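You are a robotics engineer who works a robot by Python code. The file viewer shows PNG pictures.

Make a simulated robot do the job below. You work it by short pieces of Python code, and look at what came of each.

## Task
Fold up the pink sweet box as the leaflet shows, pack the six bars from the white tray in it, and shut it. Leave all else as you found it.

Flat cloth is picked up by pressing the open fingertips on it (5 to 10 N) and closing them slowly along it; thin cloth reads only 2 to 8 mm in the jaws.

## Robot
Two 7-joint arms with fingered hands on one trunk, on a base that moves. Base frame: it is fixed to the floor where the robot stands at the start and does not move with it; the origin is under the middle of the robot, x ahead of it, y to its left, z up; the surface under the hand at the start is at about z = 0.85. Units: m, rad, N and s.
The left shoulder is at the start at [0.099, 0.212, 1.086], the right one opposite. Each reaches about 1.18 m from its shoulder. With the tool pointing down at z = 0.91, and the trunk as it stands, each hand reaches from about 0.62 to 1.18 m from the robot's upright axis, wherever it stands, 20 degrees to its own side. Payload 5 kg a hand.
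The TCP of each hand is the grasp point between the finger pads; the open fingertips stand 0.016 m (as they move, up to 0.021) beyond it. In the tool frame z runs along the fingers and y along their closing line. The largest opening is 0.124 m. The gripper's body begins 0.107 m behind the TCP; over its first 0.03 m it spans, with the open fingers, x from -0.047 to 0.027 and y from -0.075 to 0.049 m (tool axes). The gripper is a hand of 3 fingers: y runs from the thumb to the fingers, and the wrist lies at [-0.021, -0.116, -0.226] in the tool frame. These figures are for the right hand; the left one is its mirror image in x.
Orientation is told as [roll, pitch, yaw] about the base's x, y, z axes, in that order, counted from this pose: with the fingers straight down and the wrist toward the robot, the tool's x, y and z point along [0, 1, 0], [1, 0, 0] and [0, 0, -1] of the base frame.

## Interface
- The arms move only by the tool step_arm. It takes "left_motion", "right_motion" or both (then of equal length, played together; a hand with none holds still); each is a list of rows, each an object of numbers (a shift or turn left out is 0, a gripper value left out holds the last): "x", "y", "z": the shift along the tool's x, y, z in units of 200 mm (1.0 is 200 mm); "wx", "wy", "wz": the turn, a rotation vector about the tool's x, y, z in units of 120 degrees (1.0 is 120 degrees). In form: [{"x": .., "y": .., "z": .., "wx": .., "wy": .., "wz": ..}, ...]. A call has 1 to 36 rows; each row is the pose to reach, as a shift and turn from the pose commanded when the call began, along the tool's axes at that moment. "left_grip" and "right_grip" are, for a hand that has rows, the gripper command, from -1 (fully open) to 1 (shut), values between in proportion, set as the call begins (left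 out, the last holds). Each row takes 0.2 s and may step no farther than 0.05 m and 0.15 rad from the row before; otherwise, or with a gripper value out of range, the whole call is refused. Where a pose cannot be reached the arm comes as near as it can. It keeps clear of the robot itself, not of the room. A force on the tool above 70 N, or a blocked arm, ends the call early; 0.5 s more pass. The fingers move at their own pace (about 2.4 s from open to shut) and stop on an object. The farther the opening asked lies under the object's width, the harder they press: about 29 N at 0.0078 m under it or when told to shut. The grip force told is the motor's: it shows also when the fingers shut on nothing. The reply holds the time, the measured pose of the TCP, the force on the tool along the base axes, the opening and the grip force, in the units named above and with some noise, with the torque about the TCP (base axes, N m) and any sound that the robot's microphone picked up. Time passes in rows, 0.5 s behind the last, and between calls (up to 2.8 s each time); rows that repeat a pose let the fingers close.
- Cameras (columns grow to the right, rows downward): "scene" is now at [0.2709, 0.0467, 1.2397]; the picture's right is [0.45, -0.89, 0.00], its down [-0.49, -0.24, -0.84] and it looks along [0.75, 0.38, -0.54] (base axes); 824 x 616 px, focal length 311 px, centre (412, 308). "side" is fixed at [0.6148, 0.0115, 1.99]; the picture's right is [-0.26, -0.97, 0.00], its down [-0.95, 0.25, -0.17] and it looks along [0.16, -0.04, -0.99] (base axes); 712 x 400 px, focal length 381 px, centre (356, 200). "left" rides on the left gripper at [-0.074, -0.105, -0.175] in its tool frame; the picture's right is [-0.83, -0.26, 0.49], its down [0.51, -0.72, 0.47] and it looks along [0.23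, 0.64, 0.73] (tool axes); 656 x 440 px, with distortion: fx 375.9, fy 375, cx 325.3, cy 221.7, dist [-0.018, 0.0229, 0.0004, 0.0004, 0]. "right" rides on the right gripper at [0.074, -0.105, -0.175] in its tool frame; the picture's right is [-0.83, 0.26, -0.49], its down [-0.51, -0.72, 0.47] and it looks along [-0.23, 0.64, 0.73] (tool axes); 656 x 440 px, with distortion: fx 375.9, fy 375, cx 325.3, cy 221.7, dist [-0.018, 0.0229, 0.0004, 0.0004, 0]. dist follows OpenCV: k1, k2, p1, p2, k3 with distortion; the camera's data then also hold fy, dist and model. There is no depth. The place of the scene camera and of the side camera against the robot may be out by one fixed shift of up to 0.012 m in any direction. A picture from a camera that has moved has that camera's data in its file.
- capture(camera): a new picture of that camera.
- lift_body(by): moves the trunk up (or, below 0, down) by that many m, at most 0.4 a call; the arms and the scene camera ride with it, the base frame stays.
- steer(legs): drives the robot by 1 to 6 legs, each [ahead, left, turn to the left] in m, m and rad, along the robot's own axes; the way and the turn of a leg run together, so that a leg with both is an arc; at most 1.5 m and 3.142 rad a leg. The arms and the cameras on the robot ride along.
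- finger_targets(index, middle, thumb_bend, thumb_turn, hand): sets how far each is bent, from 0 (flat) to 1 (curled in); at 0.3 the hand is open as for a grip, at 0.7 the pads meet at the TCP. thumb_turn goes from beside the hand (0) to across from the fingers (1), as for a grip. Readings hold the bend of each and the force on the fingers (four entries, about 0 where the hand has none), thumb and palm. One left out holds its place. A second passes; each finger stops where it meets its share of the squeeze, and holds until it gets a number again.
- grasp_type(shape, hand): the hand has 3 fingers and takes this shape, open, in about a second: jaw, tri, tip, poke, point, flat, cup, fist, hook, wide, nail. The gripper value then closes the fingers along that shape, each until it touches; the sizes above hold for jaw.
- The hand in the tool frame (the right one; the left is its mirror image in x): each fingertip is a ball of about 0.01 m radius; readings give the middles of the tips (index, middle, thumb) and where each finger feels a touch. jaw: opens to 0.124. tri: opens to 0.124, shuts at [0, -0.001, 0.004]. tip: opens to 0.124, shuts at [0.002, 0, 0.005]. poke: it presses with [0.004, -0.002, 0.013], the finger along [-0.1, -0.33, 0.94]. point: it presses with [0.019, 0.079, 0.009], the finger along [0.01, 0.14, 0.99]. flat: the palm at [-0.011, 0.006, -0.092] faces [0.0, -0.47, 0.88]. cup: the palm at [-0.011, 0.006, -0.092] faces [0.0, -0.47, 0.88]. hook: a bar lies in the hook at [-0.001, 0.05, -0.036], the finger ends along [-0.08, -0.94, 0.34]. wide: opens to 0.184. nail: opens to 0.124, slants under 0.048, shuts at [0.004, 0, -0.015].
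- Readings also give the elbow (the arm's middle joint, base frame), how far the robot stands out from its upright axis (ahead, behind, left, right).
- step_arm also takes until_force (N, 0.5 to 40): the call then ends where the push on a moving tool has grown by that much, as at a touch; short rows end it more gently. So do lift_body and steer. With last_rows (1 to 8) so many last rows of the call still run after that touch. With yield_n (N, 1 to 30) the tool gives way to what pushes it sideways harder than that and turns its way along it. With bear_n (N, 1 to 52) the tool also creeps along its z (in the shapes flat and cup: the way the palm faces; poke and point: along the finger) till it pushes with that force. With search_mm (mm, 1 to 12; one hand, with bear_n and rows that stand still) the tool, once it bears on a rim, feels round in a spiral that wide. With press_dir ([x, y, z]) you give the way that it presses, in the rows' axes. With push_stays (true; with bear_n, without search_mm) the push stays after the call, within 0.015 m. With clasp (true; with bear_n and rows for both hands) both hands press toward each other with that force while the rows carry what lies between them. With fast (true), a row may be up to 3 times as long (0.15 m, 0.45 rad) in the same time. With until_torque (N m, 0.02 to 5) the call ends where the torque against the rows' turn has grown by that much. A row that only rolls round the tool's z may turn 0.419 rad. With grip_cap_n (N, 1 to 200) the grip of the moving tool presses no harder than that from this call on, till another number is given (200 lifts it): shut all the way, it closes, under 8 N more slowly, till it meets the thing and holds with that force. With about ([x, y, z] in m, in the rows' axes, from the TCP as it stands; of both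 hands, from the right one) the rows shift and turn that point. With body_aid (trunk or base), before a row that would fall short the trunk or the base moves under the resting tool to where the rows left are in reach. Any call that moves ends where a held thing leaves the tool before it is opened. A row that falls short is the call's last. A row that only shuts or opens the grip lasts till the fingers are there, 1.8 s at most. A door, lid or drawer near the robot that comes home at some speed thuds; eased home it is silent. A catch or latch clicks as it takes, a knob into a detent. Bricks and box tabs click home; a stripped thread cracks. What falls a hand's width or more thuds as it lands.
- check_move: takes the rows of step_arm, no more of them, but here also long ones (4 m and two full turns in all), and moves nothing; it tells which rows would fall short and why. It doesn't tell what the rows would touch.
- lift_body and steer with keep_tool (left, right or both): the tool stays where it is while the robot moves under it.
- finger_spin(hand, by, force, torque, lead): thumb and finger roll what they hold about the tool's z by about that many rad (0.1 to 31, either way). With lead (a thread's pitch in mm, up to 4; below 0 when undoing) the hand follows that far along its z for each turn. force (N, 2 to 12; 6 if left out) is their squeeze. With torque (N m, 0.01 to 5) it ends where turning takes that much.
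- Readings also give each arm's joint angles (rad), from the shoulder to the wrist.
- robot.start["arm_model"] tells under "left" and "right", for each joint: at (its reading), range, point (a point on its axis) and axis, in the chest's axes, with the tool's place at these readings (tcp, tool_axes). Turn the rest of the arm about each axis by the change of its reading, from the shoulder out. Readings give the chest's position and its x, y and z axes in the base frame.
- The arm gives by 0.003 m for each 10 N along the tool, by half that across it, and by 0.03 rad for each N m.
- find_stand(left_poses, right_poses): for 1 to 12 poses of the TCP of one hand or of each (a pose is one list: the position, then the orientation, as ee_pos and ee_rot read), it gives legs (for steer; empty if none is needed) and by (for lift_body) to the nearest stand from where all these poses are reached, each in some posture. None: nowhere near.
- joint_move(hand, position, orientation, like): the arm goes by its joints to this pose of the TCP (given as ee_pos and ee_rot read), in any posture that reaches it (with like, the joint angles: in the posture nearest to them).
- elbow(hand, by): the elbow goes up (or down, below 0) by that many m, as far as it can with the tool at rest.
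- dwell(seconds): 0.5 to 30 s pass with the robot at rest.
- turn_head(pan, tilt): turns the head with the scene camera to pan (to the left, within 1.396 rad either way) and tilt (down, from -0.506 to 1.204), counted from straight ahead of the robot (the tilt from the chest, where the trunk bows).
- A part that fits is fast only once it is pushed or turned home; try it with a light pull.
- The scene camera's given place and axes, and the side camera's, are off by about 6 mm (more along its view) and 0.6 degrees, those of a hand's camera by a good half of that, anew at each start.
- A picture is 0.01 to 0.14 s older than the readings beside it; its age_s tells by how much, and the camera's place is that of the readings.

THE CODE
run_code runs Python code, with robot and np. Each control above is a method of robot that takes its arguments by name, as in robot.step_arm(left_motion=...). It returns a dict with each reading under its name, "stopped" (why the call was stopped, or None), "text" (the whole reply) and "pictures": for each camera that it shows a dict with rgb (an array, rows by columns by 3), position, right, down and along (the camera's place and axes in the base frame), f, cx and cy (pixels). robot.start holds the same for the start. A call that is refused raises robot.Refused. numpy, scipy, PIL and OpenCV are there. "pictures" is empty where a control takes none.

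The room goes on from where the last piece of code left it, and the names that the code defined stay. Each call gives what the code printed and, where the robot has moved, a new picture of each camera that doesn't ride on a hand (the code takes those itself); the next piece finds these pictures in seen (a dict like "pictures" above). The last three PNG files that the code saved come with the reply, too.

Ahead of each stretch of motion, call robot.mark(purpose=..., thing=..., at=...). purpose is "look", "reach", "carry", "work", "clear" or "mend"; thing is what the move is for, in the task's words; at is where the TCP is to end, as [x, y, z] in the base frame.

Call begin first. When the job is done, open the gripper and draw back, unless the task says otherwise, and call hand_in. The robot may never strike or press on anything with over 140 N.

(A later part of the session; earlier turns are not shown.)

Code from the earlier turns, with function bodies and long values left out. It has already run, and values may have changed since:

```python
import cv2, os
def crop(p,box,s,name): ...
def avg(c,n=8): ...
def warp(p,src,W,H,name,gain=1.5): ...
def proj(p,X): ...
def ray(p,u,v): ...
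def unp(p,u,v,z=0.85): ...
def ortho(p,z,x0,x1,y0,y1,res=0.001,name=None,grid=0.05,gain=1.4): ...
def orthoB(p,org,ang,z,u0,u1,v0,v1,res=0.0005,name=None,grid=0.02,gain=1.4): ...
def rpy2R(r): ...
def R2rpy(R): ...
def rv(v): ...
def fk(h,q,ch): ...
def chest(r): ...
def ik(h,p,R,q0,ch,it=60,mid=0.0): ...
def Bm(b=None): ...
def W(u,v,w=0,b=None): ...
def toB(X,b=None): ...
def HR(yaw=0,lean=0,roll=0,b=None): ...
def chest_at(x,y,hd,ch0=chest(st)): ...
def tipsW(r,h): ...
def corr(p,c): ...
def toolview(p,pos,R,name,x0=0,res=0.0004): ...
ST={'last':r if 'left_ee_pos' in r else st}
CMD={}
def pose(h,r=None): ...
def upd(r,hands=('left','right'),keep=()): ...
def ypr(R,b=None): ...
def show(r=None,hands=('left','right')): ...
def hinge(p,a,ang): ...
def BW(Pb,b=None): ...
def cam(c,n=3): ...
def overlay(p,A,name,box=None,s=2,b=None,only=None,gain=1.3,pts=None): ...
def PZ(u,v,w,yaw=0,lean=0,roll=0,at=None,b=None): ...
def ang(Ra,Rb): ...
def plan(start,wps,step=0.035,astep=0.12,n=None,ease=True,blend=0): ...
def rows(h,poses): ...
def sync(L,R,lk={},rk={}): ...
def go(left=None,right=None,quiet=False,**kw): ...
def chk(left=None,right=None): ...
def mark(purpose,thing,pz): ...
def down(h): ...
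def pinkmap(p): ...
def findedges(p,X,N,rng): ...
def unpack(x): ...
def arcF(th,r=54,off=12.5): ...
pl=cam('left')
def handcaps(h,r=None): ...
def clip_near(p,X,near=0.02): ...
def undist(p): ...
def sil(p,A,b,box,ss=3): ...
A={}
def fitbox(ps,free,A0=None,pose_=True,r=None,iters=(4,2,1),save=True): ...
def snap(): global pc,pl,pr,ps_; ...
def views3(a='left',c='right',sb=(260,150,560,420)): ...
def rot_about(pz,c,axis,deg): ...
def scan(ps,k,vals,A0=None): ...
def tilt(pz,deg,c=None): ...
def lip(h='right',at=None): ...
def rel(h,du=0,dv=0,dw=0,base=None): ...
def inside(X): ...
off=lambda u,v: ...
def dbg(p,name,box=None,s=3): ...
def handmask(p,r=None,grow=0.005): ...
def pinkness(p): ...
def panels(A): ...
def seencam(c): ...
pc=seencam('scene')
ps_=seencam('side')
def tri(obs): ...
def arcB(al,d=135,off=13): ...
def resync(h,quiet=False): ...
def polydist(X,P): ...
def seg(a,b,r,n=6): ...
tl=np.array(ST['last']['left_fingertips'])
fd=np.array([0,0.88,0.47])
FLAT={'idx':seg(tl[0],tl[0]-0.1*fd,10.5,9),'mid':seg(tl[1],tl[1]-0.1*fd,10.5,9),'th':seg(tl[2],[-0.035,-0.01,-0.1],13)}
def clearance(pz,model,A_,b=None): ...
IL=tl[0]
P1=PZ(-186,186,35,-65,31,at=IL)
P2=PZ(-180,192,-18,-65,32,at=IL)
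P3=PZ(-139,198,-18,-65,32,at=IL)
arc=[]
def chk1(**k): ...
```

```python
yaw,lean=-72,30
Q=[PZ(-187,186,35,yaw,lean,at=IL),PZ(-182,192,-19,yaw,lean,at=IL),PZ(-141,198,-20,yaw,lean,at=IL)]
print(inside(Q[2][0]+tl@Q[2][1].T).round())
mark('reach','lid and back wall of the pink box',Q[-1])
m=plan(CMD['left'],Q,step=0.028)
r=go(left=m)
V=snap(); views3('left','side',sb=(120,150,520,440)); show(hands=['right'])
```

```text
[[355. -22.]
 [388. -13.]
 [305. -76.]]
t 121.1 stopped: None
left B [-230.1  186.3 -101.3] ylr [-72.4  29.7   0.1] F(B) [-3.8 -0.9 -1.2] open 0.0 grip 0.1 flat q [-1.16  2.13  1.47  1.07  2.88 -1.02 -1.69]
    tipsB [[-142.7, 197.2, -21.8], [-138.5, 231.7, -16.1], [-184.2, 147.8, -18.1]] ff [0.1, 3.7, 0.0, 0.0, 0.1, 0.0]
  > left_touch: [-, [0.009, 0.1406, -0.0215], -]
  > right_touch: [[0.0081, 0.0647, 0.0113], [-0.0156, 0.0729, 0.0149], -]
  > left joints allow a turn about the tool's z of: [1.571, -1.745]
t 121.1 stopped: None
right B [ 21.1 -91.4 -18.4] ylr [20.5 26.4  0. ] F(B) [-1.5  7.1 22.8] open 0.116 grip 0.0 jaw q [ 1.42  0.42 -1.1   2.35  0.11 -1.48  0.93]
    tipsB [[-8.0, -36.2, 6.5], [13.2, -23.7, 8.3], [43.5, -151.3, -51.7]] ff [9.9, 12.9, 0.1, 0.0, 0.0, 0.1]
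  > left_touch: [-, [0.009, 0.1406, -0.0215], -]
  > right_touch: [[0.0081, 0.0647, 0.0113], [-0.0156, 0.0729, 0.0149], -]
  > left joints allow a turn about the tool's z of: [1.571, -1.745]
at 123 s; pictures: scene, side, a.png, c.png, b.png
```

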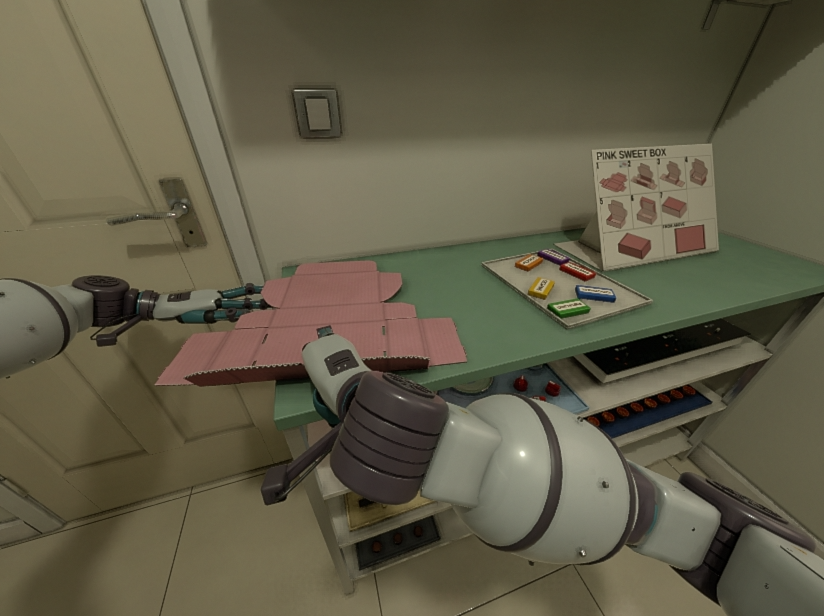

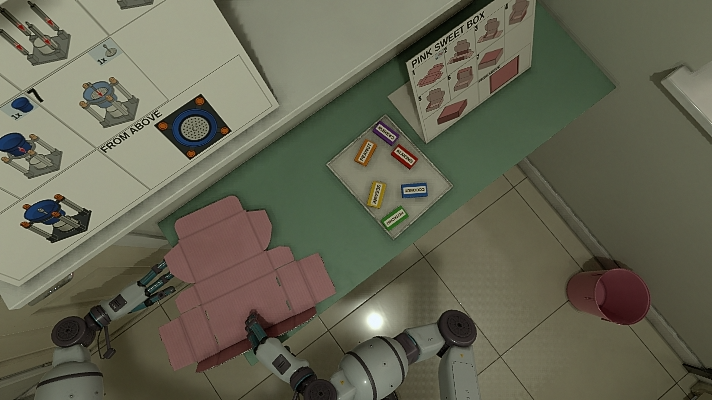

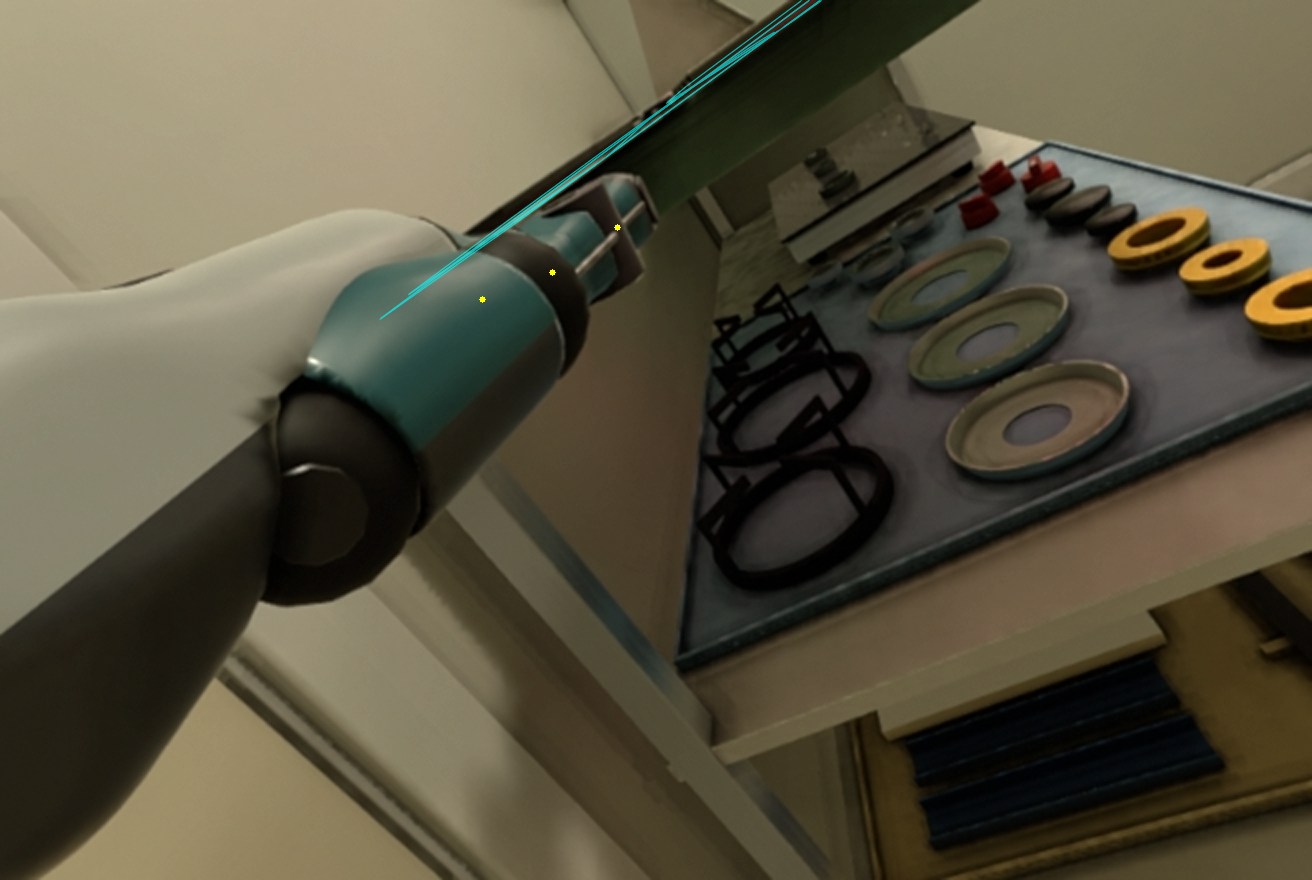

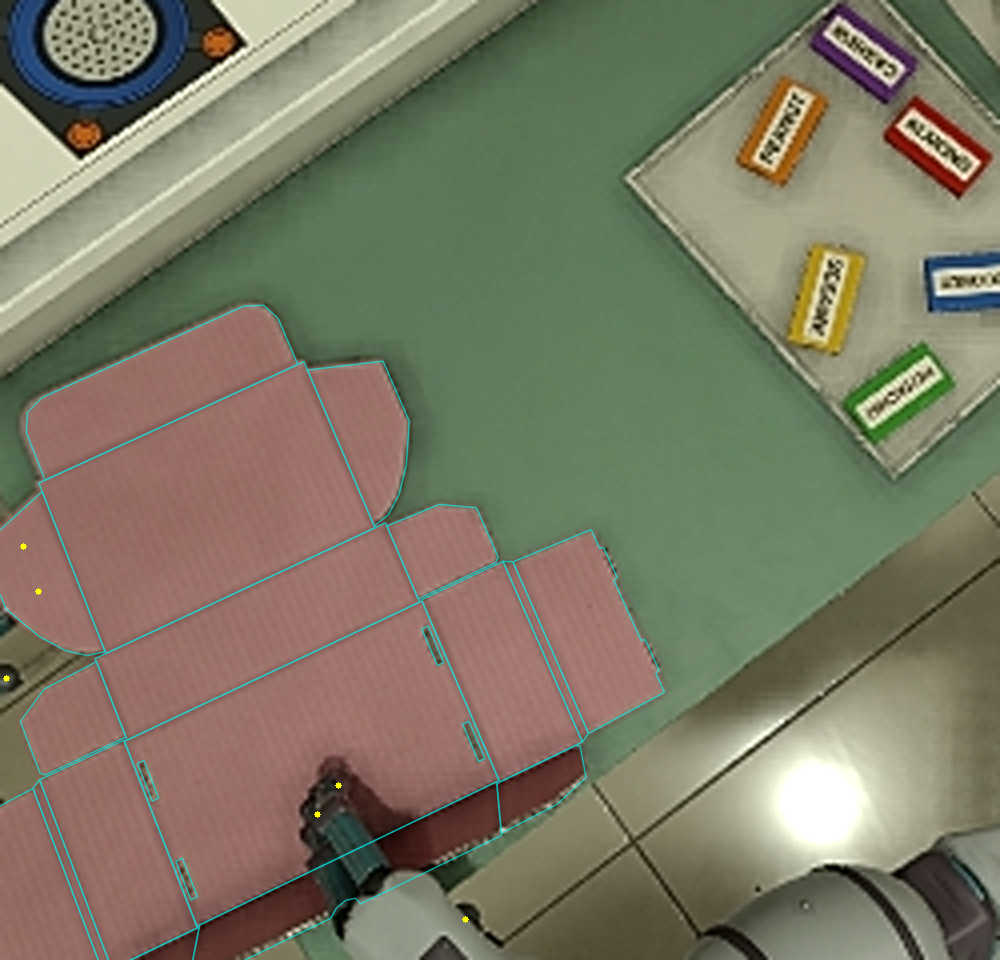

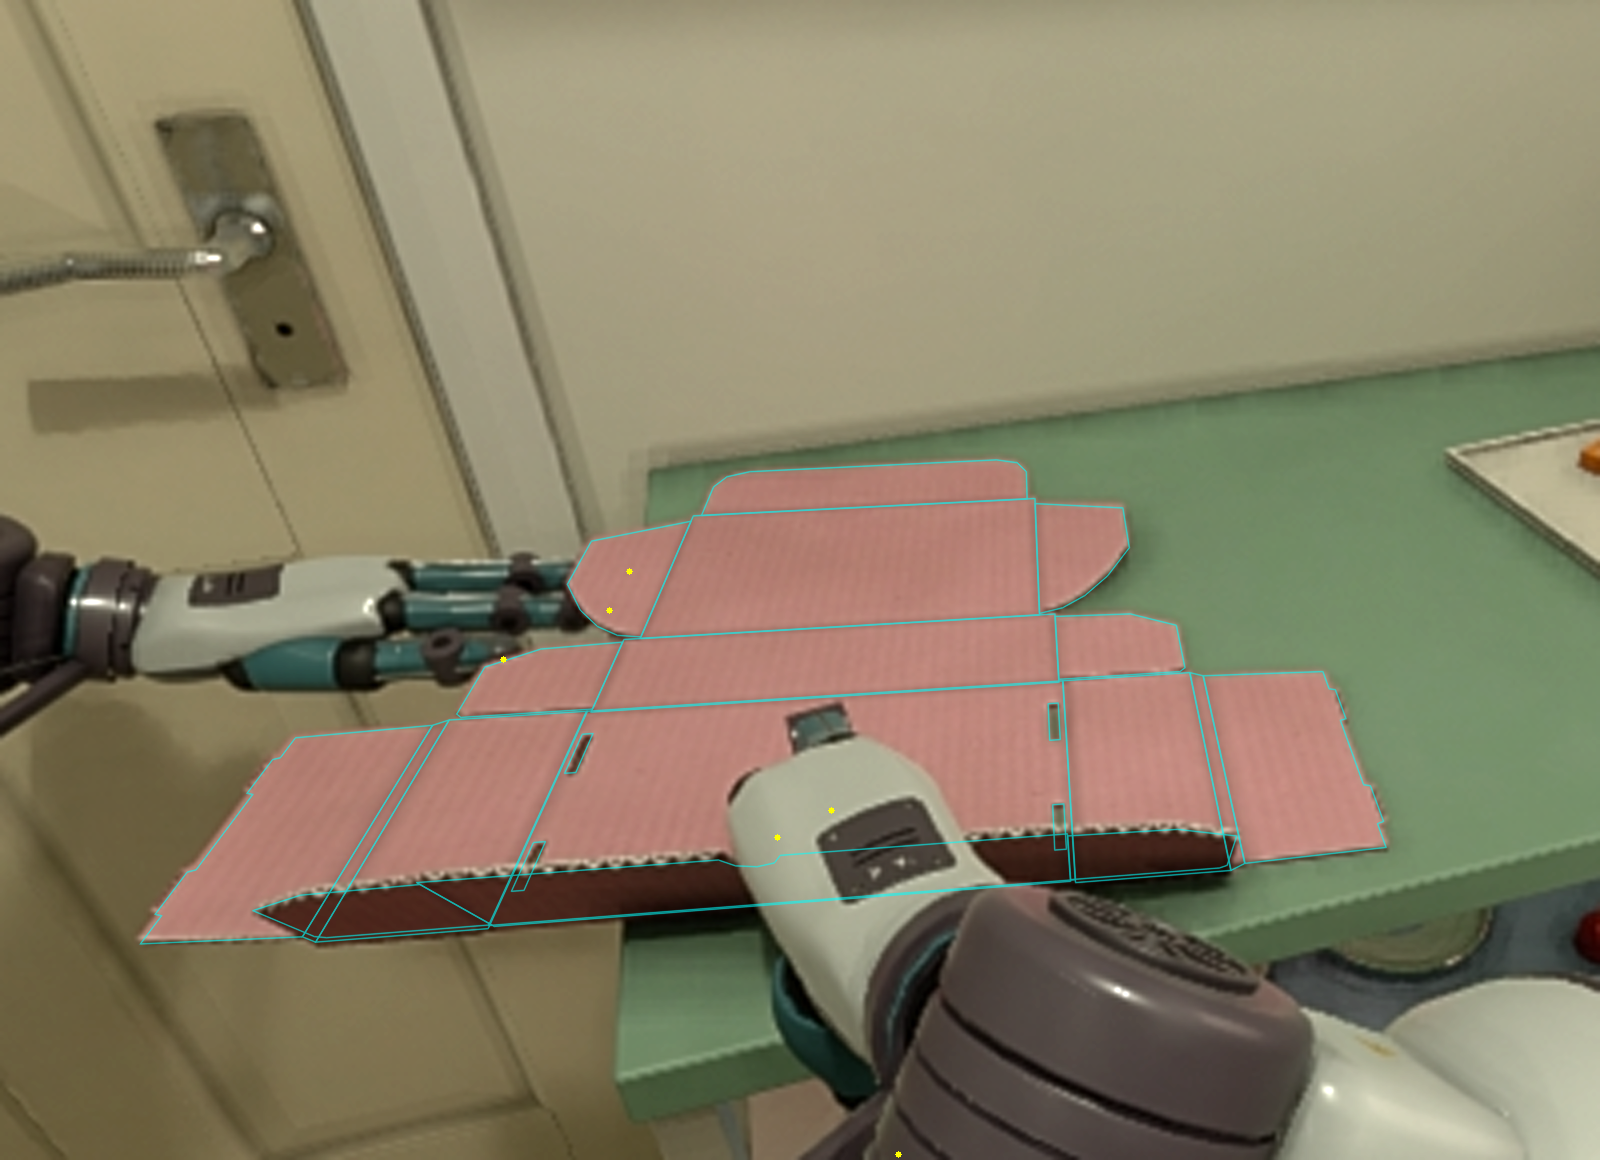

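```python
arc=[PZ(-146,198,-14,-72,30,at=IL)]
for al,u,yaw,lean in [(5,-145,-72,30),(13,-142,-72,30),(30,-132,-73,30),(45,-125,-77,30),(60,-120,-84,29),(75,-118,-90,28),(90,-118,-92,27)]:
    v,w=arcB(al,130 if al<10 else 134,12.5); arc.append(PZ(u,v,w,yaw,lean,at=IL))
m=plan(CMD['left'],arc,step=0.018,astep=0.08)
print(chk1(left=m))
mark('work','back wall and lid of the pink box',m[-1])
r=go(left=m)
V=snap(); A['b']=90; views3('left','side',sb=(120,120,520,440)); show(hands=['right'])
```

```text
every row is in reach
t 128.6 stopped: None
left B [-208.1  100.5   57.1] ylr [-91.7  26.8  -0.2] F(B) [-0.9  1.2 -0.7] open 0.0 grip 0.0 flat q [-0.9   2.05  1.45  1.27  2.73 -1.32 -1.53]
    tipsB [[-116.4, 82.4, 138.7], [-100.5, 113.2, 133.3], [-173.3, 49.0, 138.7]] ff [1.6, 0.0, 0.0, 0.1, 0.0, 0.1]
  > left_touch: [[-0.0242, 0.1206, -0.0302], -, -]
  > right_touch: [[0.0086, 0.0645, 0.0105], [-0.0161, 0.0737, 0.015], -]
  > left joints allow a turn about the tool's z of: [1.571, -4.538]
t 128.6 stopped: None
right B [ 21.5 -91.5 -20.5] ylr [20.3 26.2  0.1] F(B) [ 0.2  3.6 22. ] open 0.1164 grip 0.0 jaw q [ 1.42  0.42 -1.1   2.35  0.11 -1.49  0.93]
    tipsB [[-8.5, -34.4, 4.8], [12.1, -24.0, 6.3], [43.7, -151.5, -53.6]] ff [11.7, 10.5, 0.1, 0.0, 0.0, 0.0]
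  > left_touch: [[-0.0242, 0.1206, -0.0302], -, -]
  > right_touch: [[0.0086, 0.0645, 0.0105], [-0.0161, 0.0737, 0.015], -]
  > left joints allow a turn about the tool's z of: [1.571, -4.538]
at 131 s; pictures: scene, side, a.png, c.png, b.png
```

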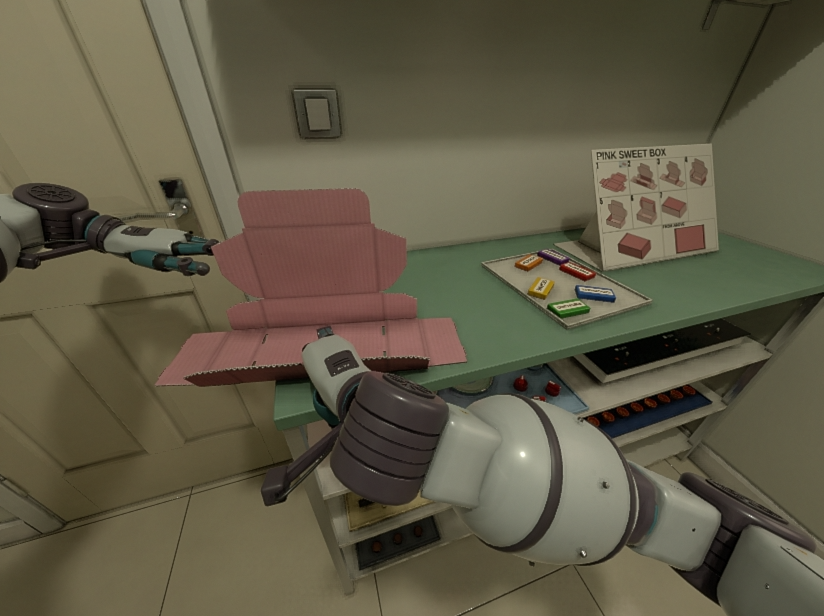

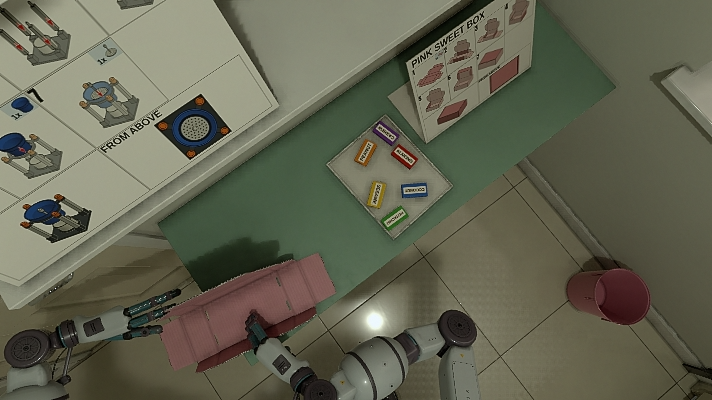

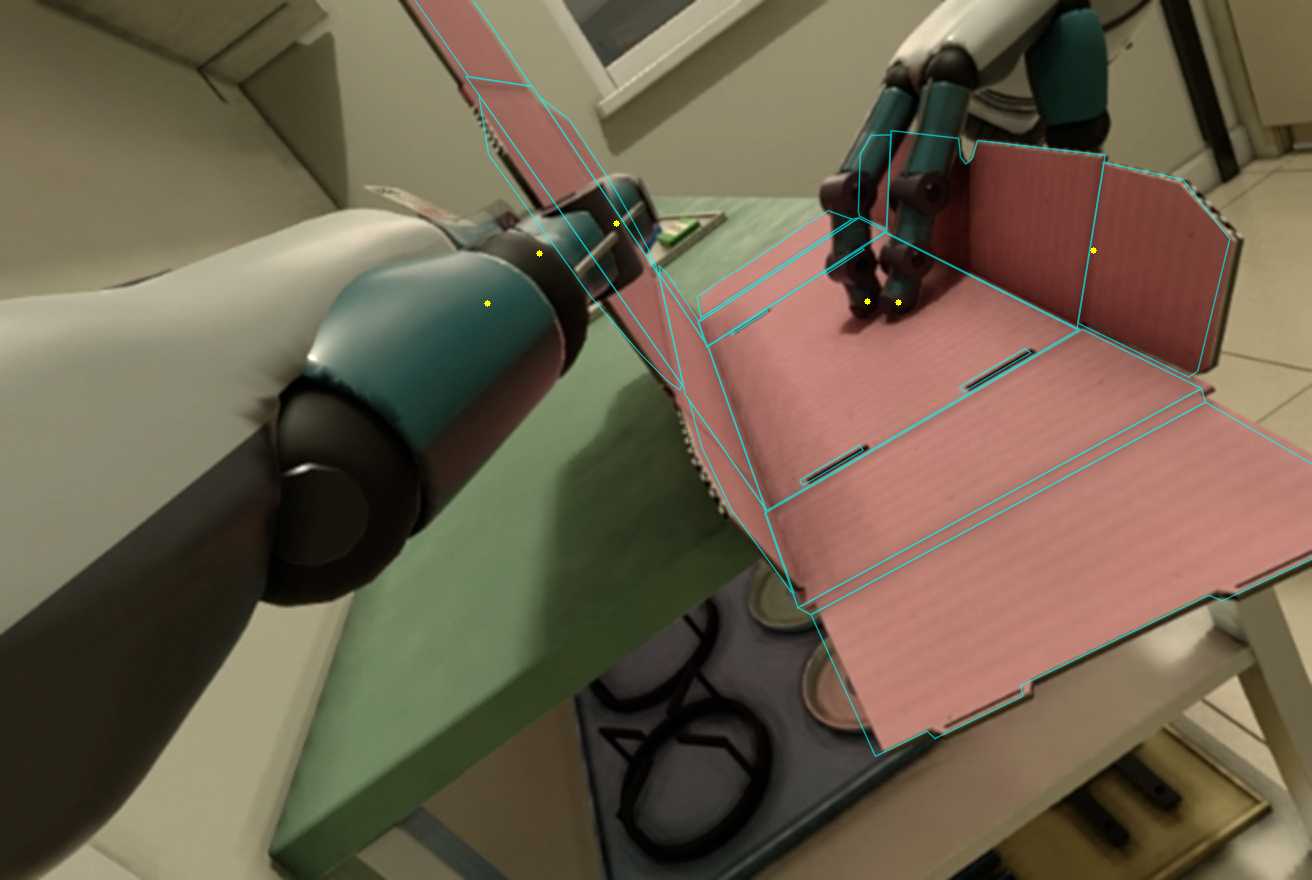

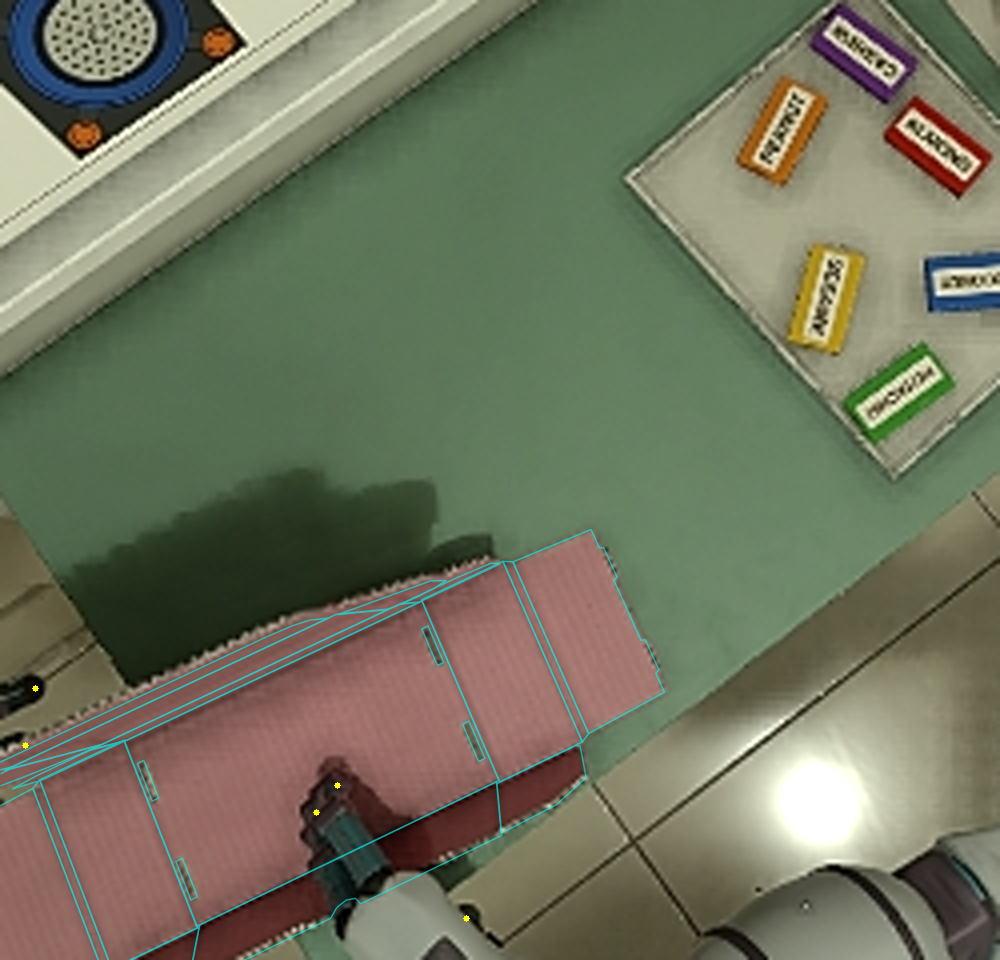

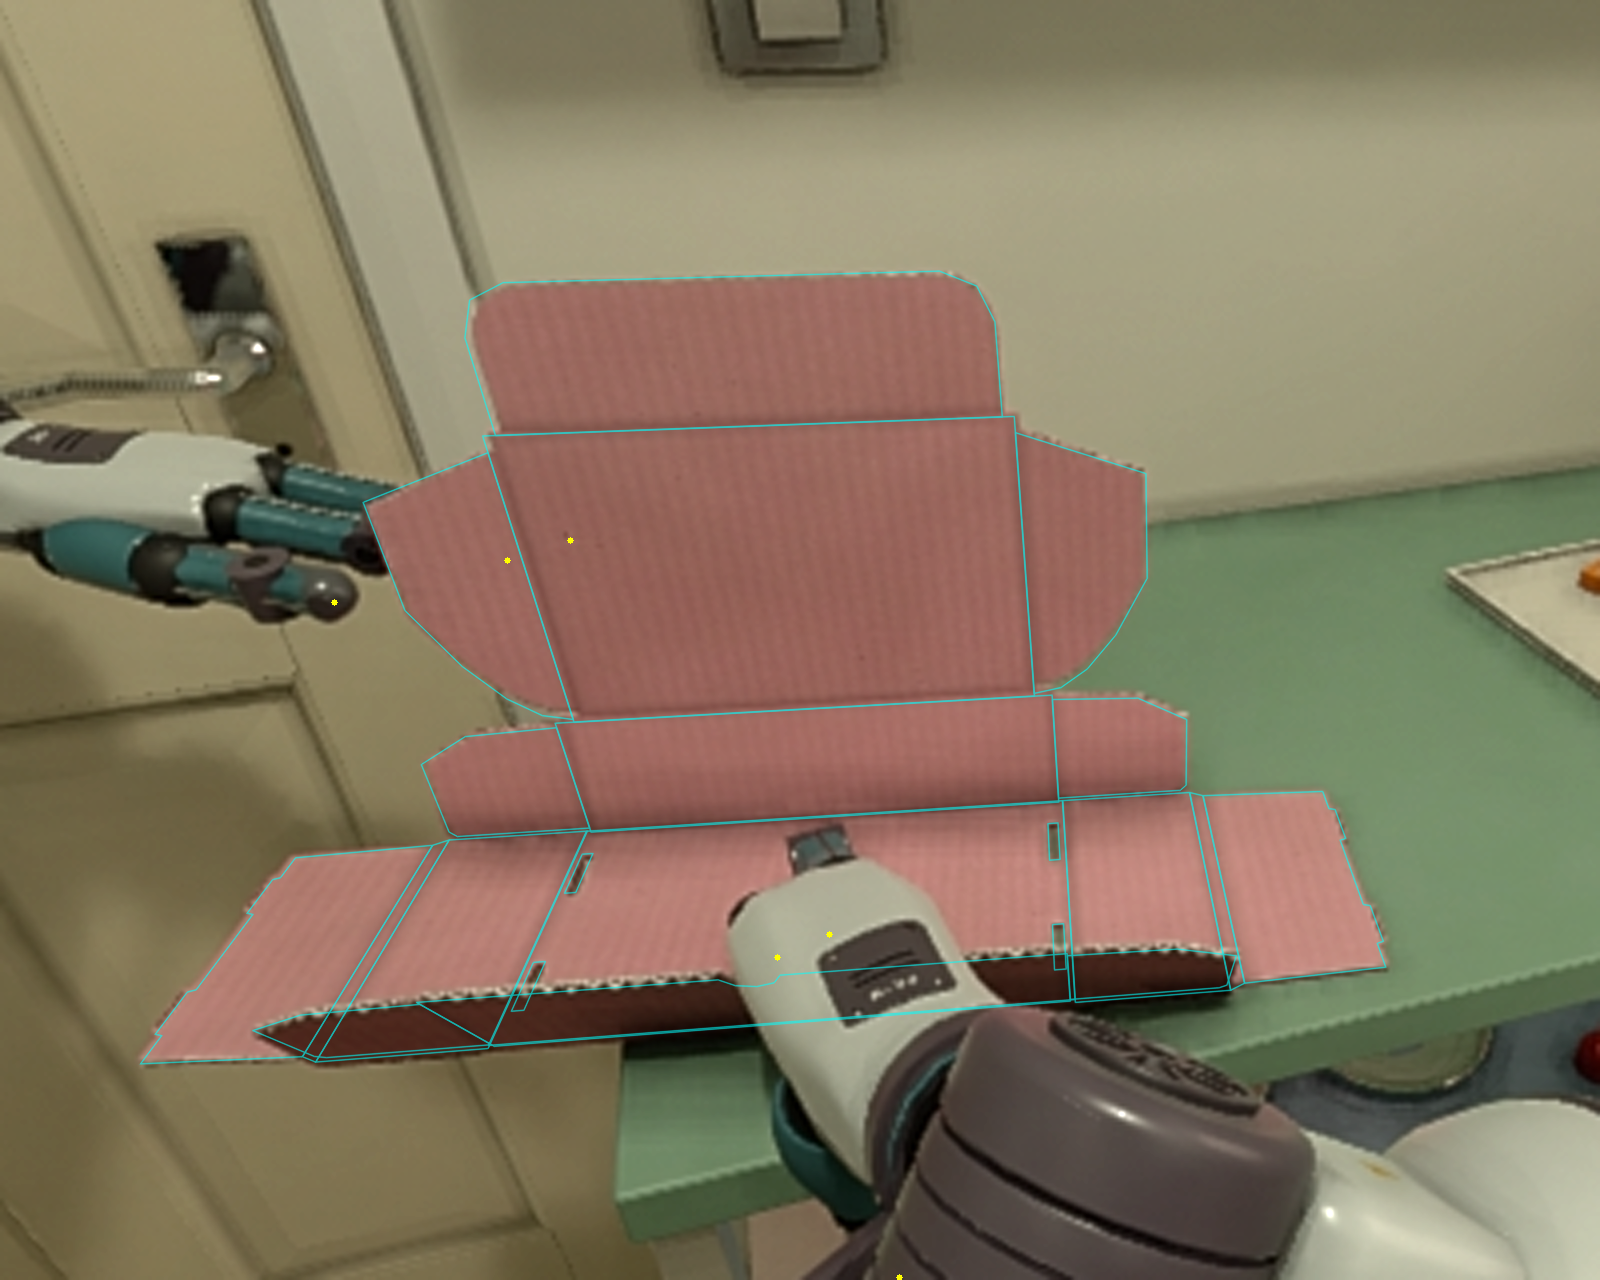

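```python
arc=[]
for al,u,yaw,lean in [(105,-118,-92,25),(120,-119,-91,22),(134,-120,-90,20),(147,-121,-90,19)]:
    v,w=arcB(al,132,11.5); arc.append(PZ(u,v,w,yaw,lean,at=IL))
m=plan(CMD['left'],arc,step=0.016,astep=0.08)
print(chk1(left=m))
mark('work','back wall and lid of the pink box',m[-1])
r=go(left=m)
V=snap(); A['b']=144; A['lid']=4; show(hands=['right'])
fitbox([pl,pc,ps_],['b','lid'])
views3('left','right',sb=(120,200,520,440))
```

```text
every row is in reach
t 135.5 stopped: None
left B [-223.   -19.3   20.1] ylr [-89.6  19.1  -0.3] F(B) [0.6 1.5 1. ] open 0.1191 grip 0.1 flat q [-0.83  1.79  1.36  1.69  2.55 -1.15 -1.4 ]
    tipsB [[-121.4, -34.4, 92.0], [-106.7, -2.6, 81.2], [-175.8, -69.3, 96.2]] ff [1.8, 0.0, 0.0, 0.1, 0.0, 0.0]
  > left_touch: [[-0.021, 0.1184, -0.0272], -, -]
  > right_touch: [[0.0098, 0.0654, 0.0109], [-0.0161, 0.0742, 0.0153], -]
  > left joints allow a turn about the tool's z of: [2.094, -3.84]
t 135.5 stopped: None
right B [ 21.6 -91.8 -20.5] ylr [20.3 26.2  0.2] F(B) [ 0.4  3.1 21.3] open 0.1164 grip 0.1 jaw q [ 1.42  0.42 -1.1   2.35  0.11 -1.49  0.93]
    tipsB [[-8.4, -34.8, 4.8], [12.3, -24.3, 6.3], [43.8, -151.9, -53.6]] ff [11.6, 9.6, 0.0, 0.1, 0.0, 0.0]
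  > left_touch: [[-0.021, 0.1184, -0.0272], -, -]
  > right_touch: [[0.0098, 0.0654, 0.0109], [-0.0161, 0.0742, 0.0153], -]
  > left joints allow a turn about the tool's z of: [2.094, -3.84]
shift [ 0.4 -1. ] turn 0.18 {'b': 137.3, 'lid': 7.5} info [3.01 3.86 3.69 5.55 3.46]
at 137 s; pictures: scene, side, a.png, c.png, b.png
```

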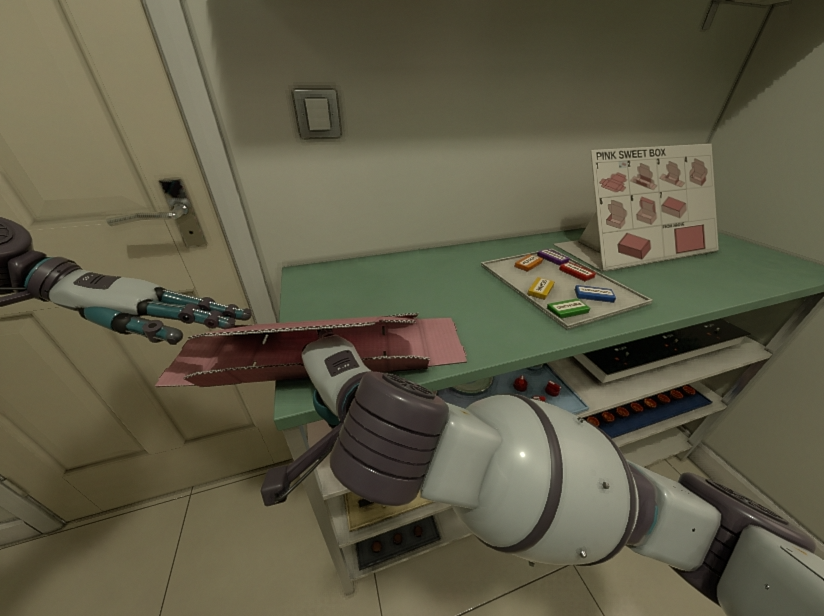

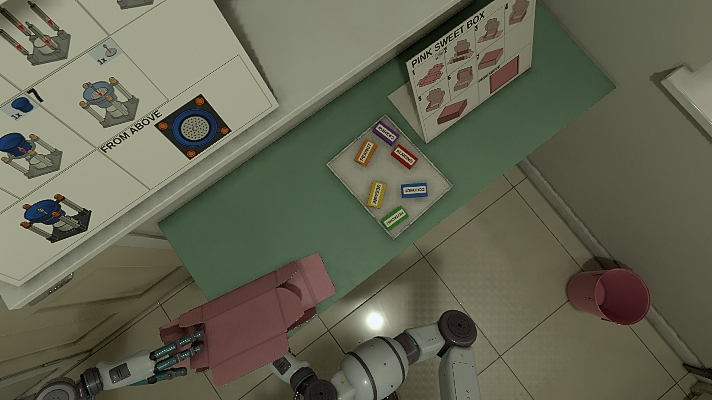

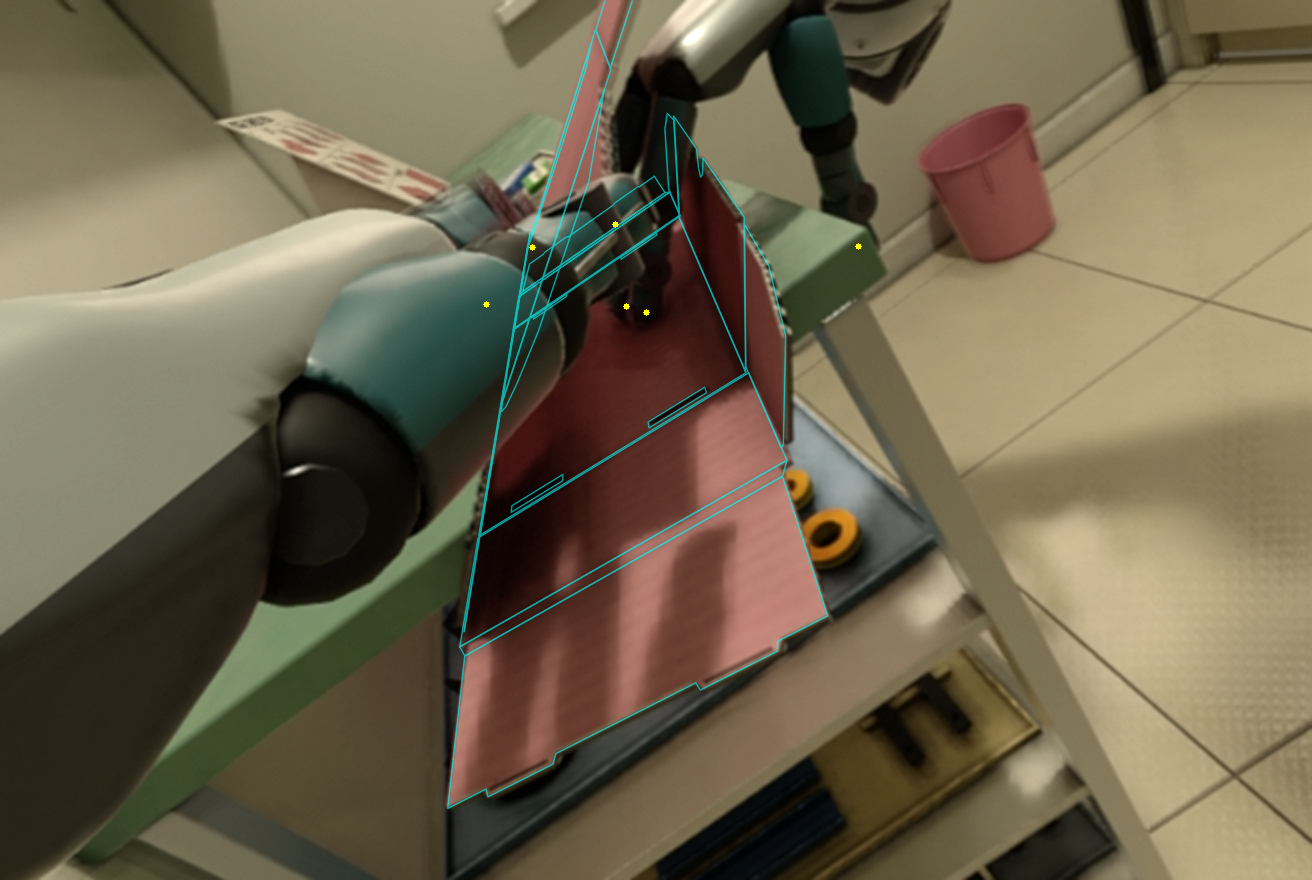

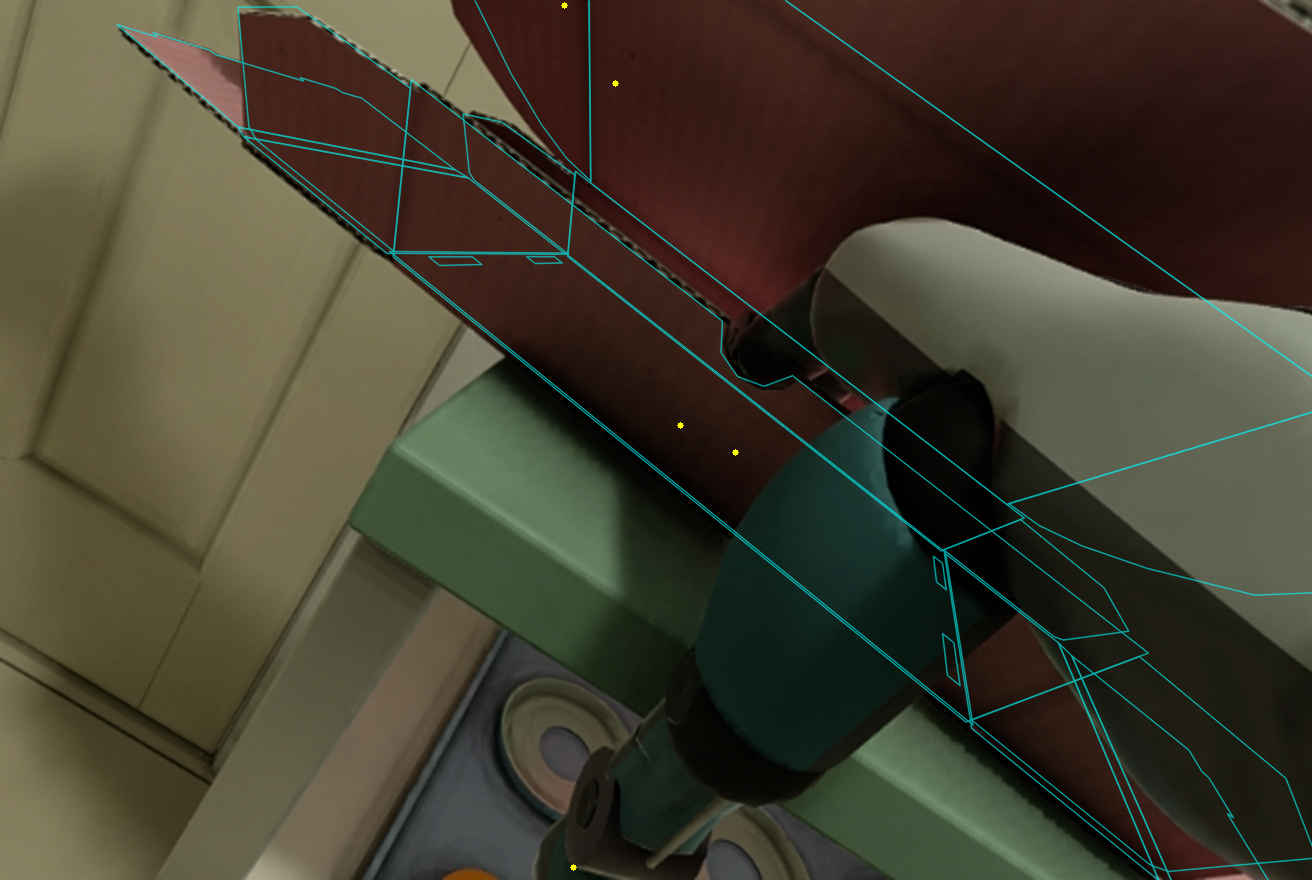

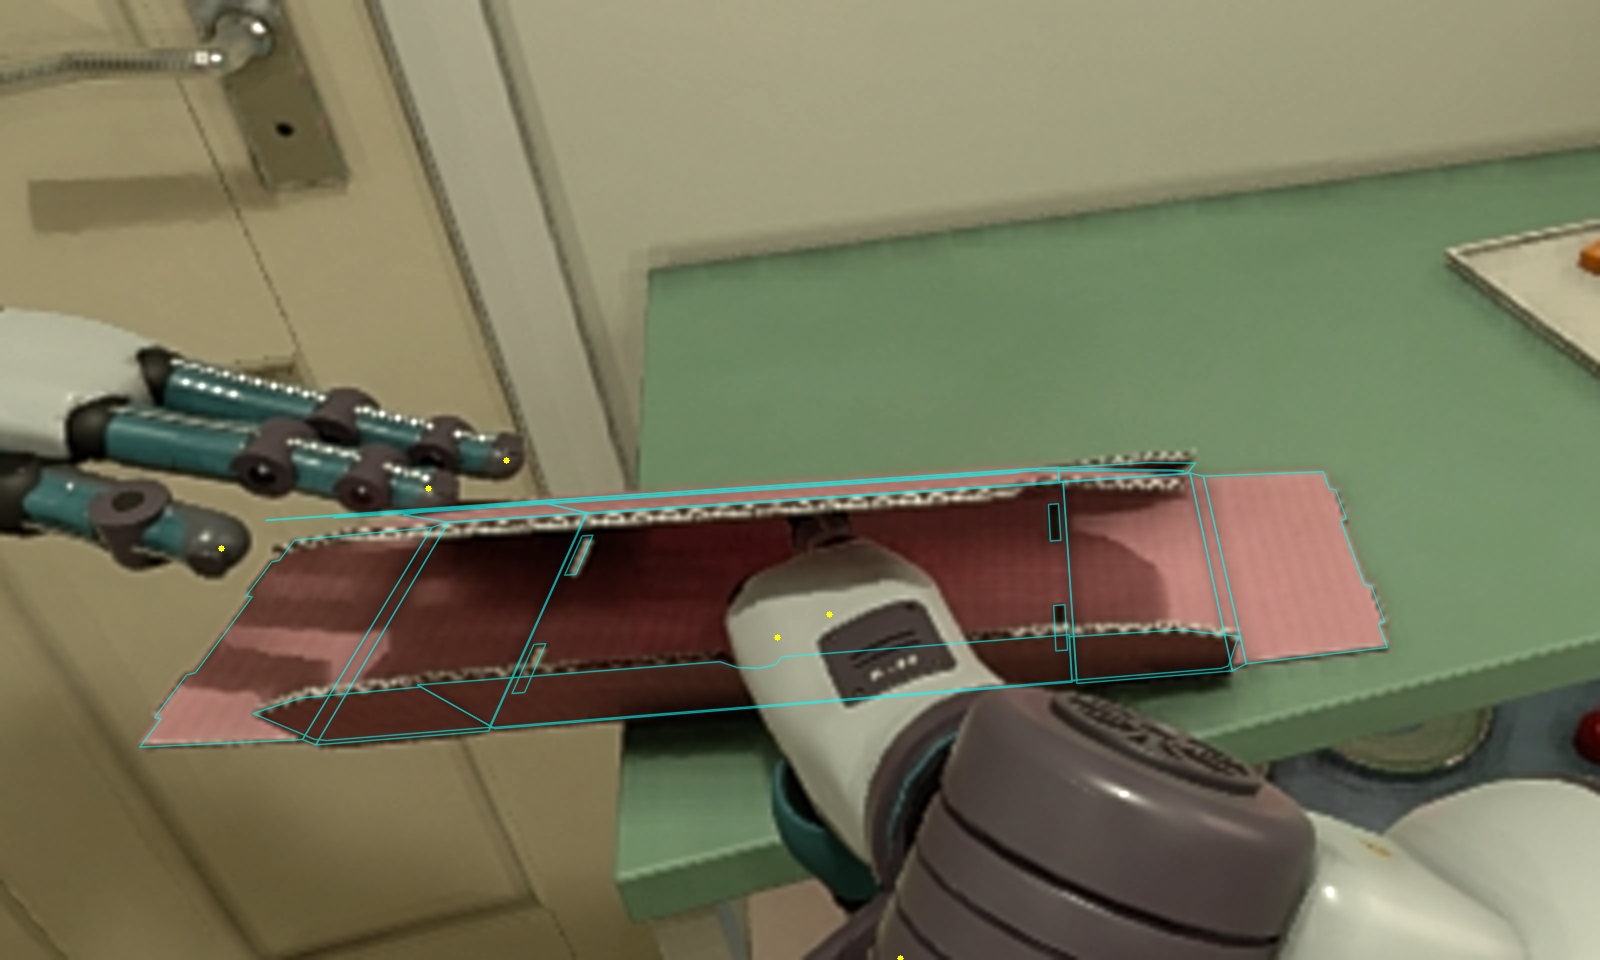

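```python
for k,(a,b_,rr) in enumerate(handcaps('right')): print(k,toB(a).round(),toB(b_).round(),rr)
T=np.array([toB(x) for c in handcaps('right')[:8] for x in c[:2]])
pts=[x for c in handcaps('right')[:8] for x in c[:2]]
overlay(pl,A,'a.png',box=(220,0,480,220),s=4,pts=pts,gain=2.2)
```

```text
0 [ 11. -97.  86.] [ -9. -34.   5.] 0.013
1 [ 36. -88.  86.] [ 12. -23.   6.] 0.013
2 [  47. -159.   72.] [  43. -151.  -54.] 0.014
3 [  47. -159.   72.] [  45. -155.    9.] 0.022
4 [  13. -103.   87.] [  64. -208.   85.] 0.022
5 [ 41. -92.  87.] [  88. -199.   85.] 0.022
6 [  91. -219.   92.] [ 112. -275.  131.] 0.04
7 [ 112. -275.  131.] [ 112. -275.  131.] 0.062
8 [  96. -234.  101.] [  11. -277.   90.] 0.008
9 [  10. -287.   97.] [  10. -287.   97.] 0.022
10 [ 111. -274.  131.] [ 501. -326.  -73.] 0.05
11 [ 267. -295.   50.] [ 306. -300.   29.] 0.09
12 [ 501. -326.  -73.] [ 301. -638.  232.] 0.07
at 137 s; pictures: a.png
```

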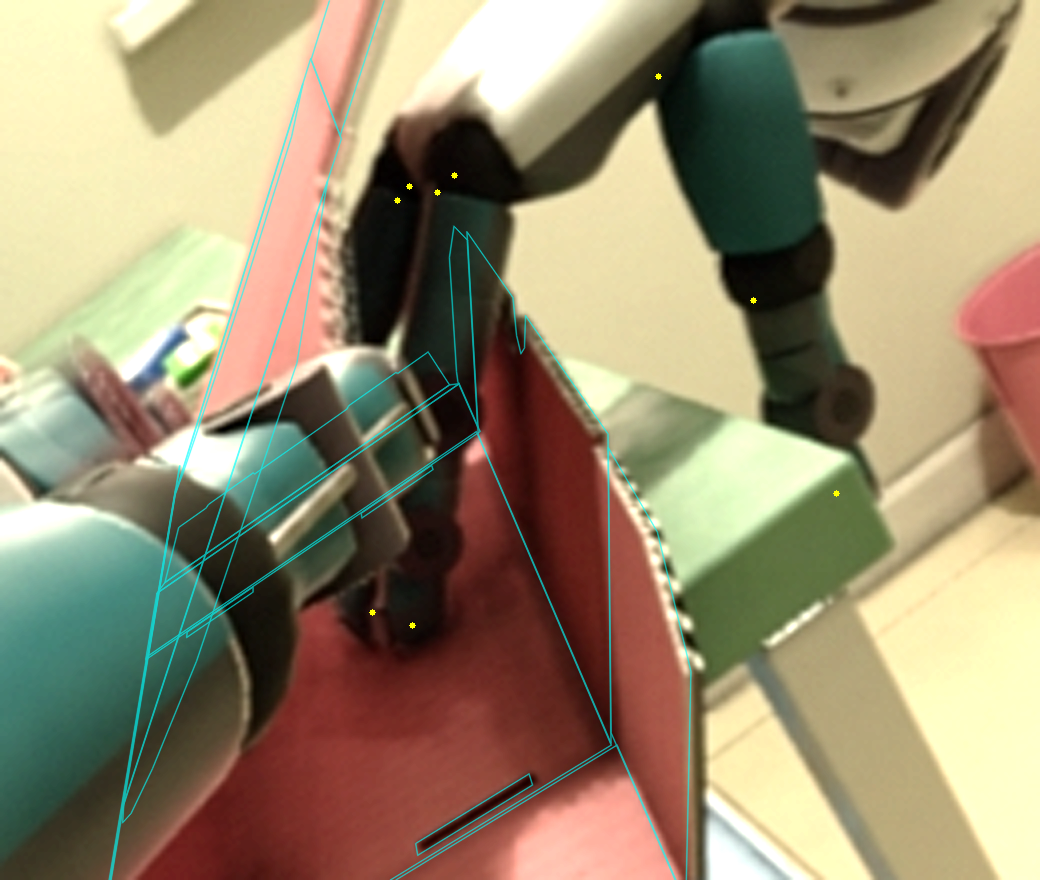

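```python
tl=np.array(ST['last']['left_fingertips']); print(tl); IL=np.array([-0.0165,0.1165,-0.027])
tl0=np.array([[-0.016,0.117,-0.027],[0.016,0.126,-0.018],[-0.06,0.064,-0.055]])
def wallpt(al,d,off): return arcB(al,d,off)
cand=[(-121,-8,74,-90,17,0,(140,3)),(-113,10,58,-90,14,0,(143,0)),(-102,24,45,-90,12,0,(146,-4)),(-98,26,35,-90,12,0,(152,-13))]
for u,v,w,yaw,lean,roll,(b_,l_) in cand:
    P=PZ(u,v,w,yaw,lean,roll,at=IL); print(toB(P[0]+tl0@P[1].T).round().tolist(),clearance(P,FLAT,{**A,'b':b_,'lid':l_}))
print(clearance(CMD['left'],FLAT,{**A,'dL':5}))
```

```text
[[-0.016  0.119 -0.035]
 [ 0.016  0.13  -0.02 ]
 [-0.051  0.069 -0.056]]
[[-121.0, -8.0, 74.0], [-109.0, 24.0, 68.0], [-179.0, -52.0, 85.0]] {'idx': (-2.5, 'dL'), 'mid': (11.8, 'dL'), 'th': (7.6, 'dL')}
[[-113.0, 10.0, 58.0], [-102.0, 42.0, 52.0], [-171.0, -34.0, 72.0]] {'idx': (-1.2, 'dL'), 'mid': (12.6, 'b'), 'th': (-1.9, 'dL')}
[[-102.0, 25.0, 45.0], [-91.0, 56.0, 38.0], [-159.0, -19.0, 61.0]] {'idx': (0.1, 'b'), 'mid': (12.1, 'b'), 'th': (-6.6, 'dL')}
[[-98.0, 27.0, 35.0], [-87.0, 59.0, 28.0], [-155.0, -17.0, 51.0]] {'idx': (-1.4, 'b'), 'mid': (7.4, 'b'), 'th': (-6.0, 'dL')}
{'idx': (-11.9, 'dL'), 'mid': (0.5, 'dL'), 'th': (12.1, 'dL')}
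at 137 s; pictures: none, as the robot has not moved
```

```python
cand=[(-121,-8,71,-90,16),(-113,10,55,-90,13),(-102,23,41,-90,11),(-98,25,29,-90,10)]
m=plan(CMD['left'],[PZ(u,v,w,yaw,lean,at=IL) for u,v,w,yaw,lean in cand],step=0.014)
print(chk1(left=m))
mark('work','back wall of the pink box',m[-1])
r=go(left=m)
V=snap(); A['b']=150; A['lid']=-10; show(hands=['right'])
fitbox([pl,pc,ps_],['b','lid'])
overlay(pl,A,'a.png',s=1.5 if False else 2); overlay(pc,A,'b.png',box=(120,250,520,440),s=3)
```

```text
every row is in reach
t 141.8 stopped: None
left B [-208.5   43.5  -13.2] ylr [-90.4  11.7  -0.2] F(B) [-6.   2.5  5.8] open 0.0 grip 0.2 flat q [-0.84  1.94  1.35  1.55  2.45 -1.15 -1.37]
    tipsB [[-96.7, 28.5, 45.1], [-85.1, 58.6, 32.6], [-153.2, -9.7, 57.3]] ff [6.3, 0.0, 0.0, 0.1, 4.5, 0.0]
  > left_touch: [[-0.0184, 0.1213, -0.0299], -, [-0.0557, 0.0768, -0.0615]]
  > right_touch: [[0.0076, 0.0652, 0.0111], [-0.0175, 0.0743, 0.0149], -]
  > left joints allow a turn about the tool's z of: [2.094, -3.84]
t 141.8 stopped: None
right B [ 20.2 -91.5 -20.7] ylr [20.1 26.2  0.2] F(B) [ 0.4  3.1 21. ] open 0.1164 grip 0.0 jaw q [ 1.42  0.42 -1.1   2.35  0.11 -1.49  0.93]
    tipsB [[-9.7, -34.6, 4.2], [11.9, -23.2, 6.2], [42.2, -151.7, -53.8]] ff [12.1, 9.3, 0.0, 0.0, 0.0, 0.0]
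  > left_touch: [[-0.0184, 0.1213, -0.0299], -, [-0.0557, 0.0768, -0.0615]]
  > right_touch: [[0.0076, 0.0652, 0.0111], [-0.0175, 0.0743, 0.0149], -]
  > left joints allow a turn about the tool's z of: [2.094, -3.84]
shift [1.1 0.8] turn -0.13 {'b': 136.1, 'lid': 4.7} info [4.01 4.24 4.52 7.58 6.02]
at 144 s; pictures: scene, side, a.png, b.png
```

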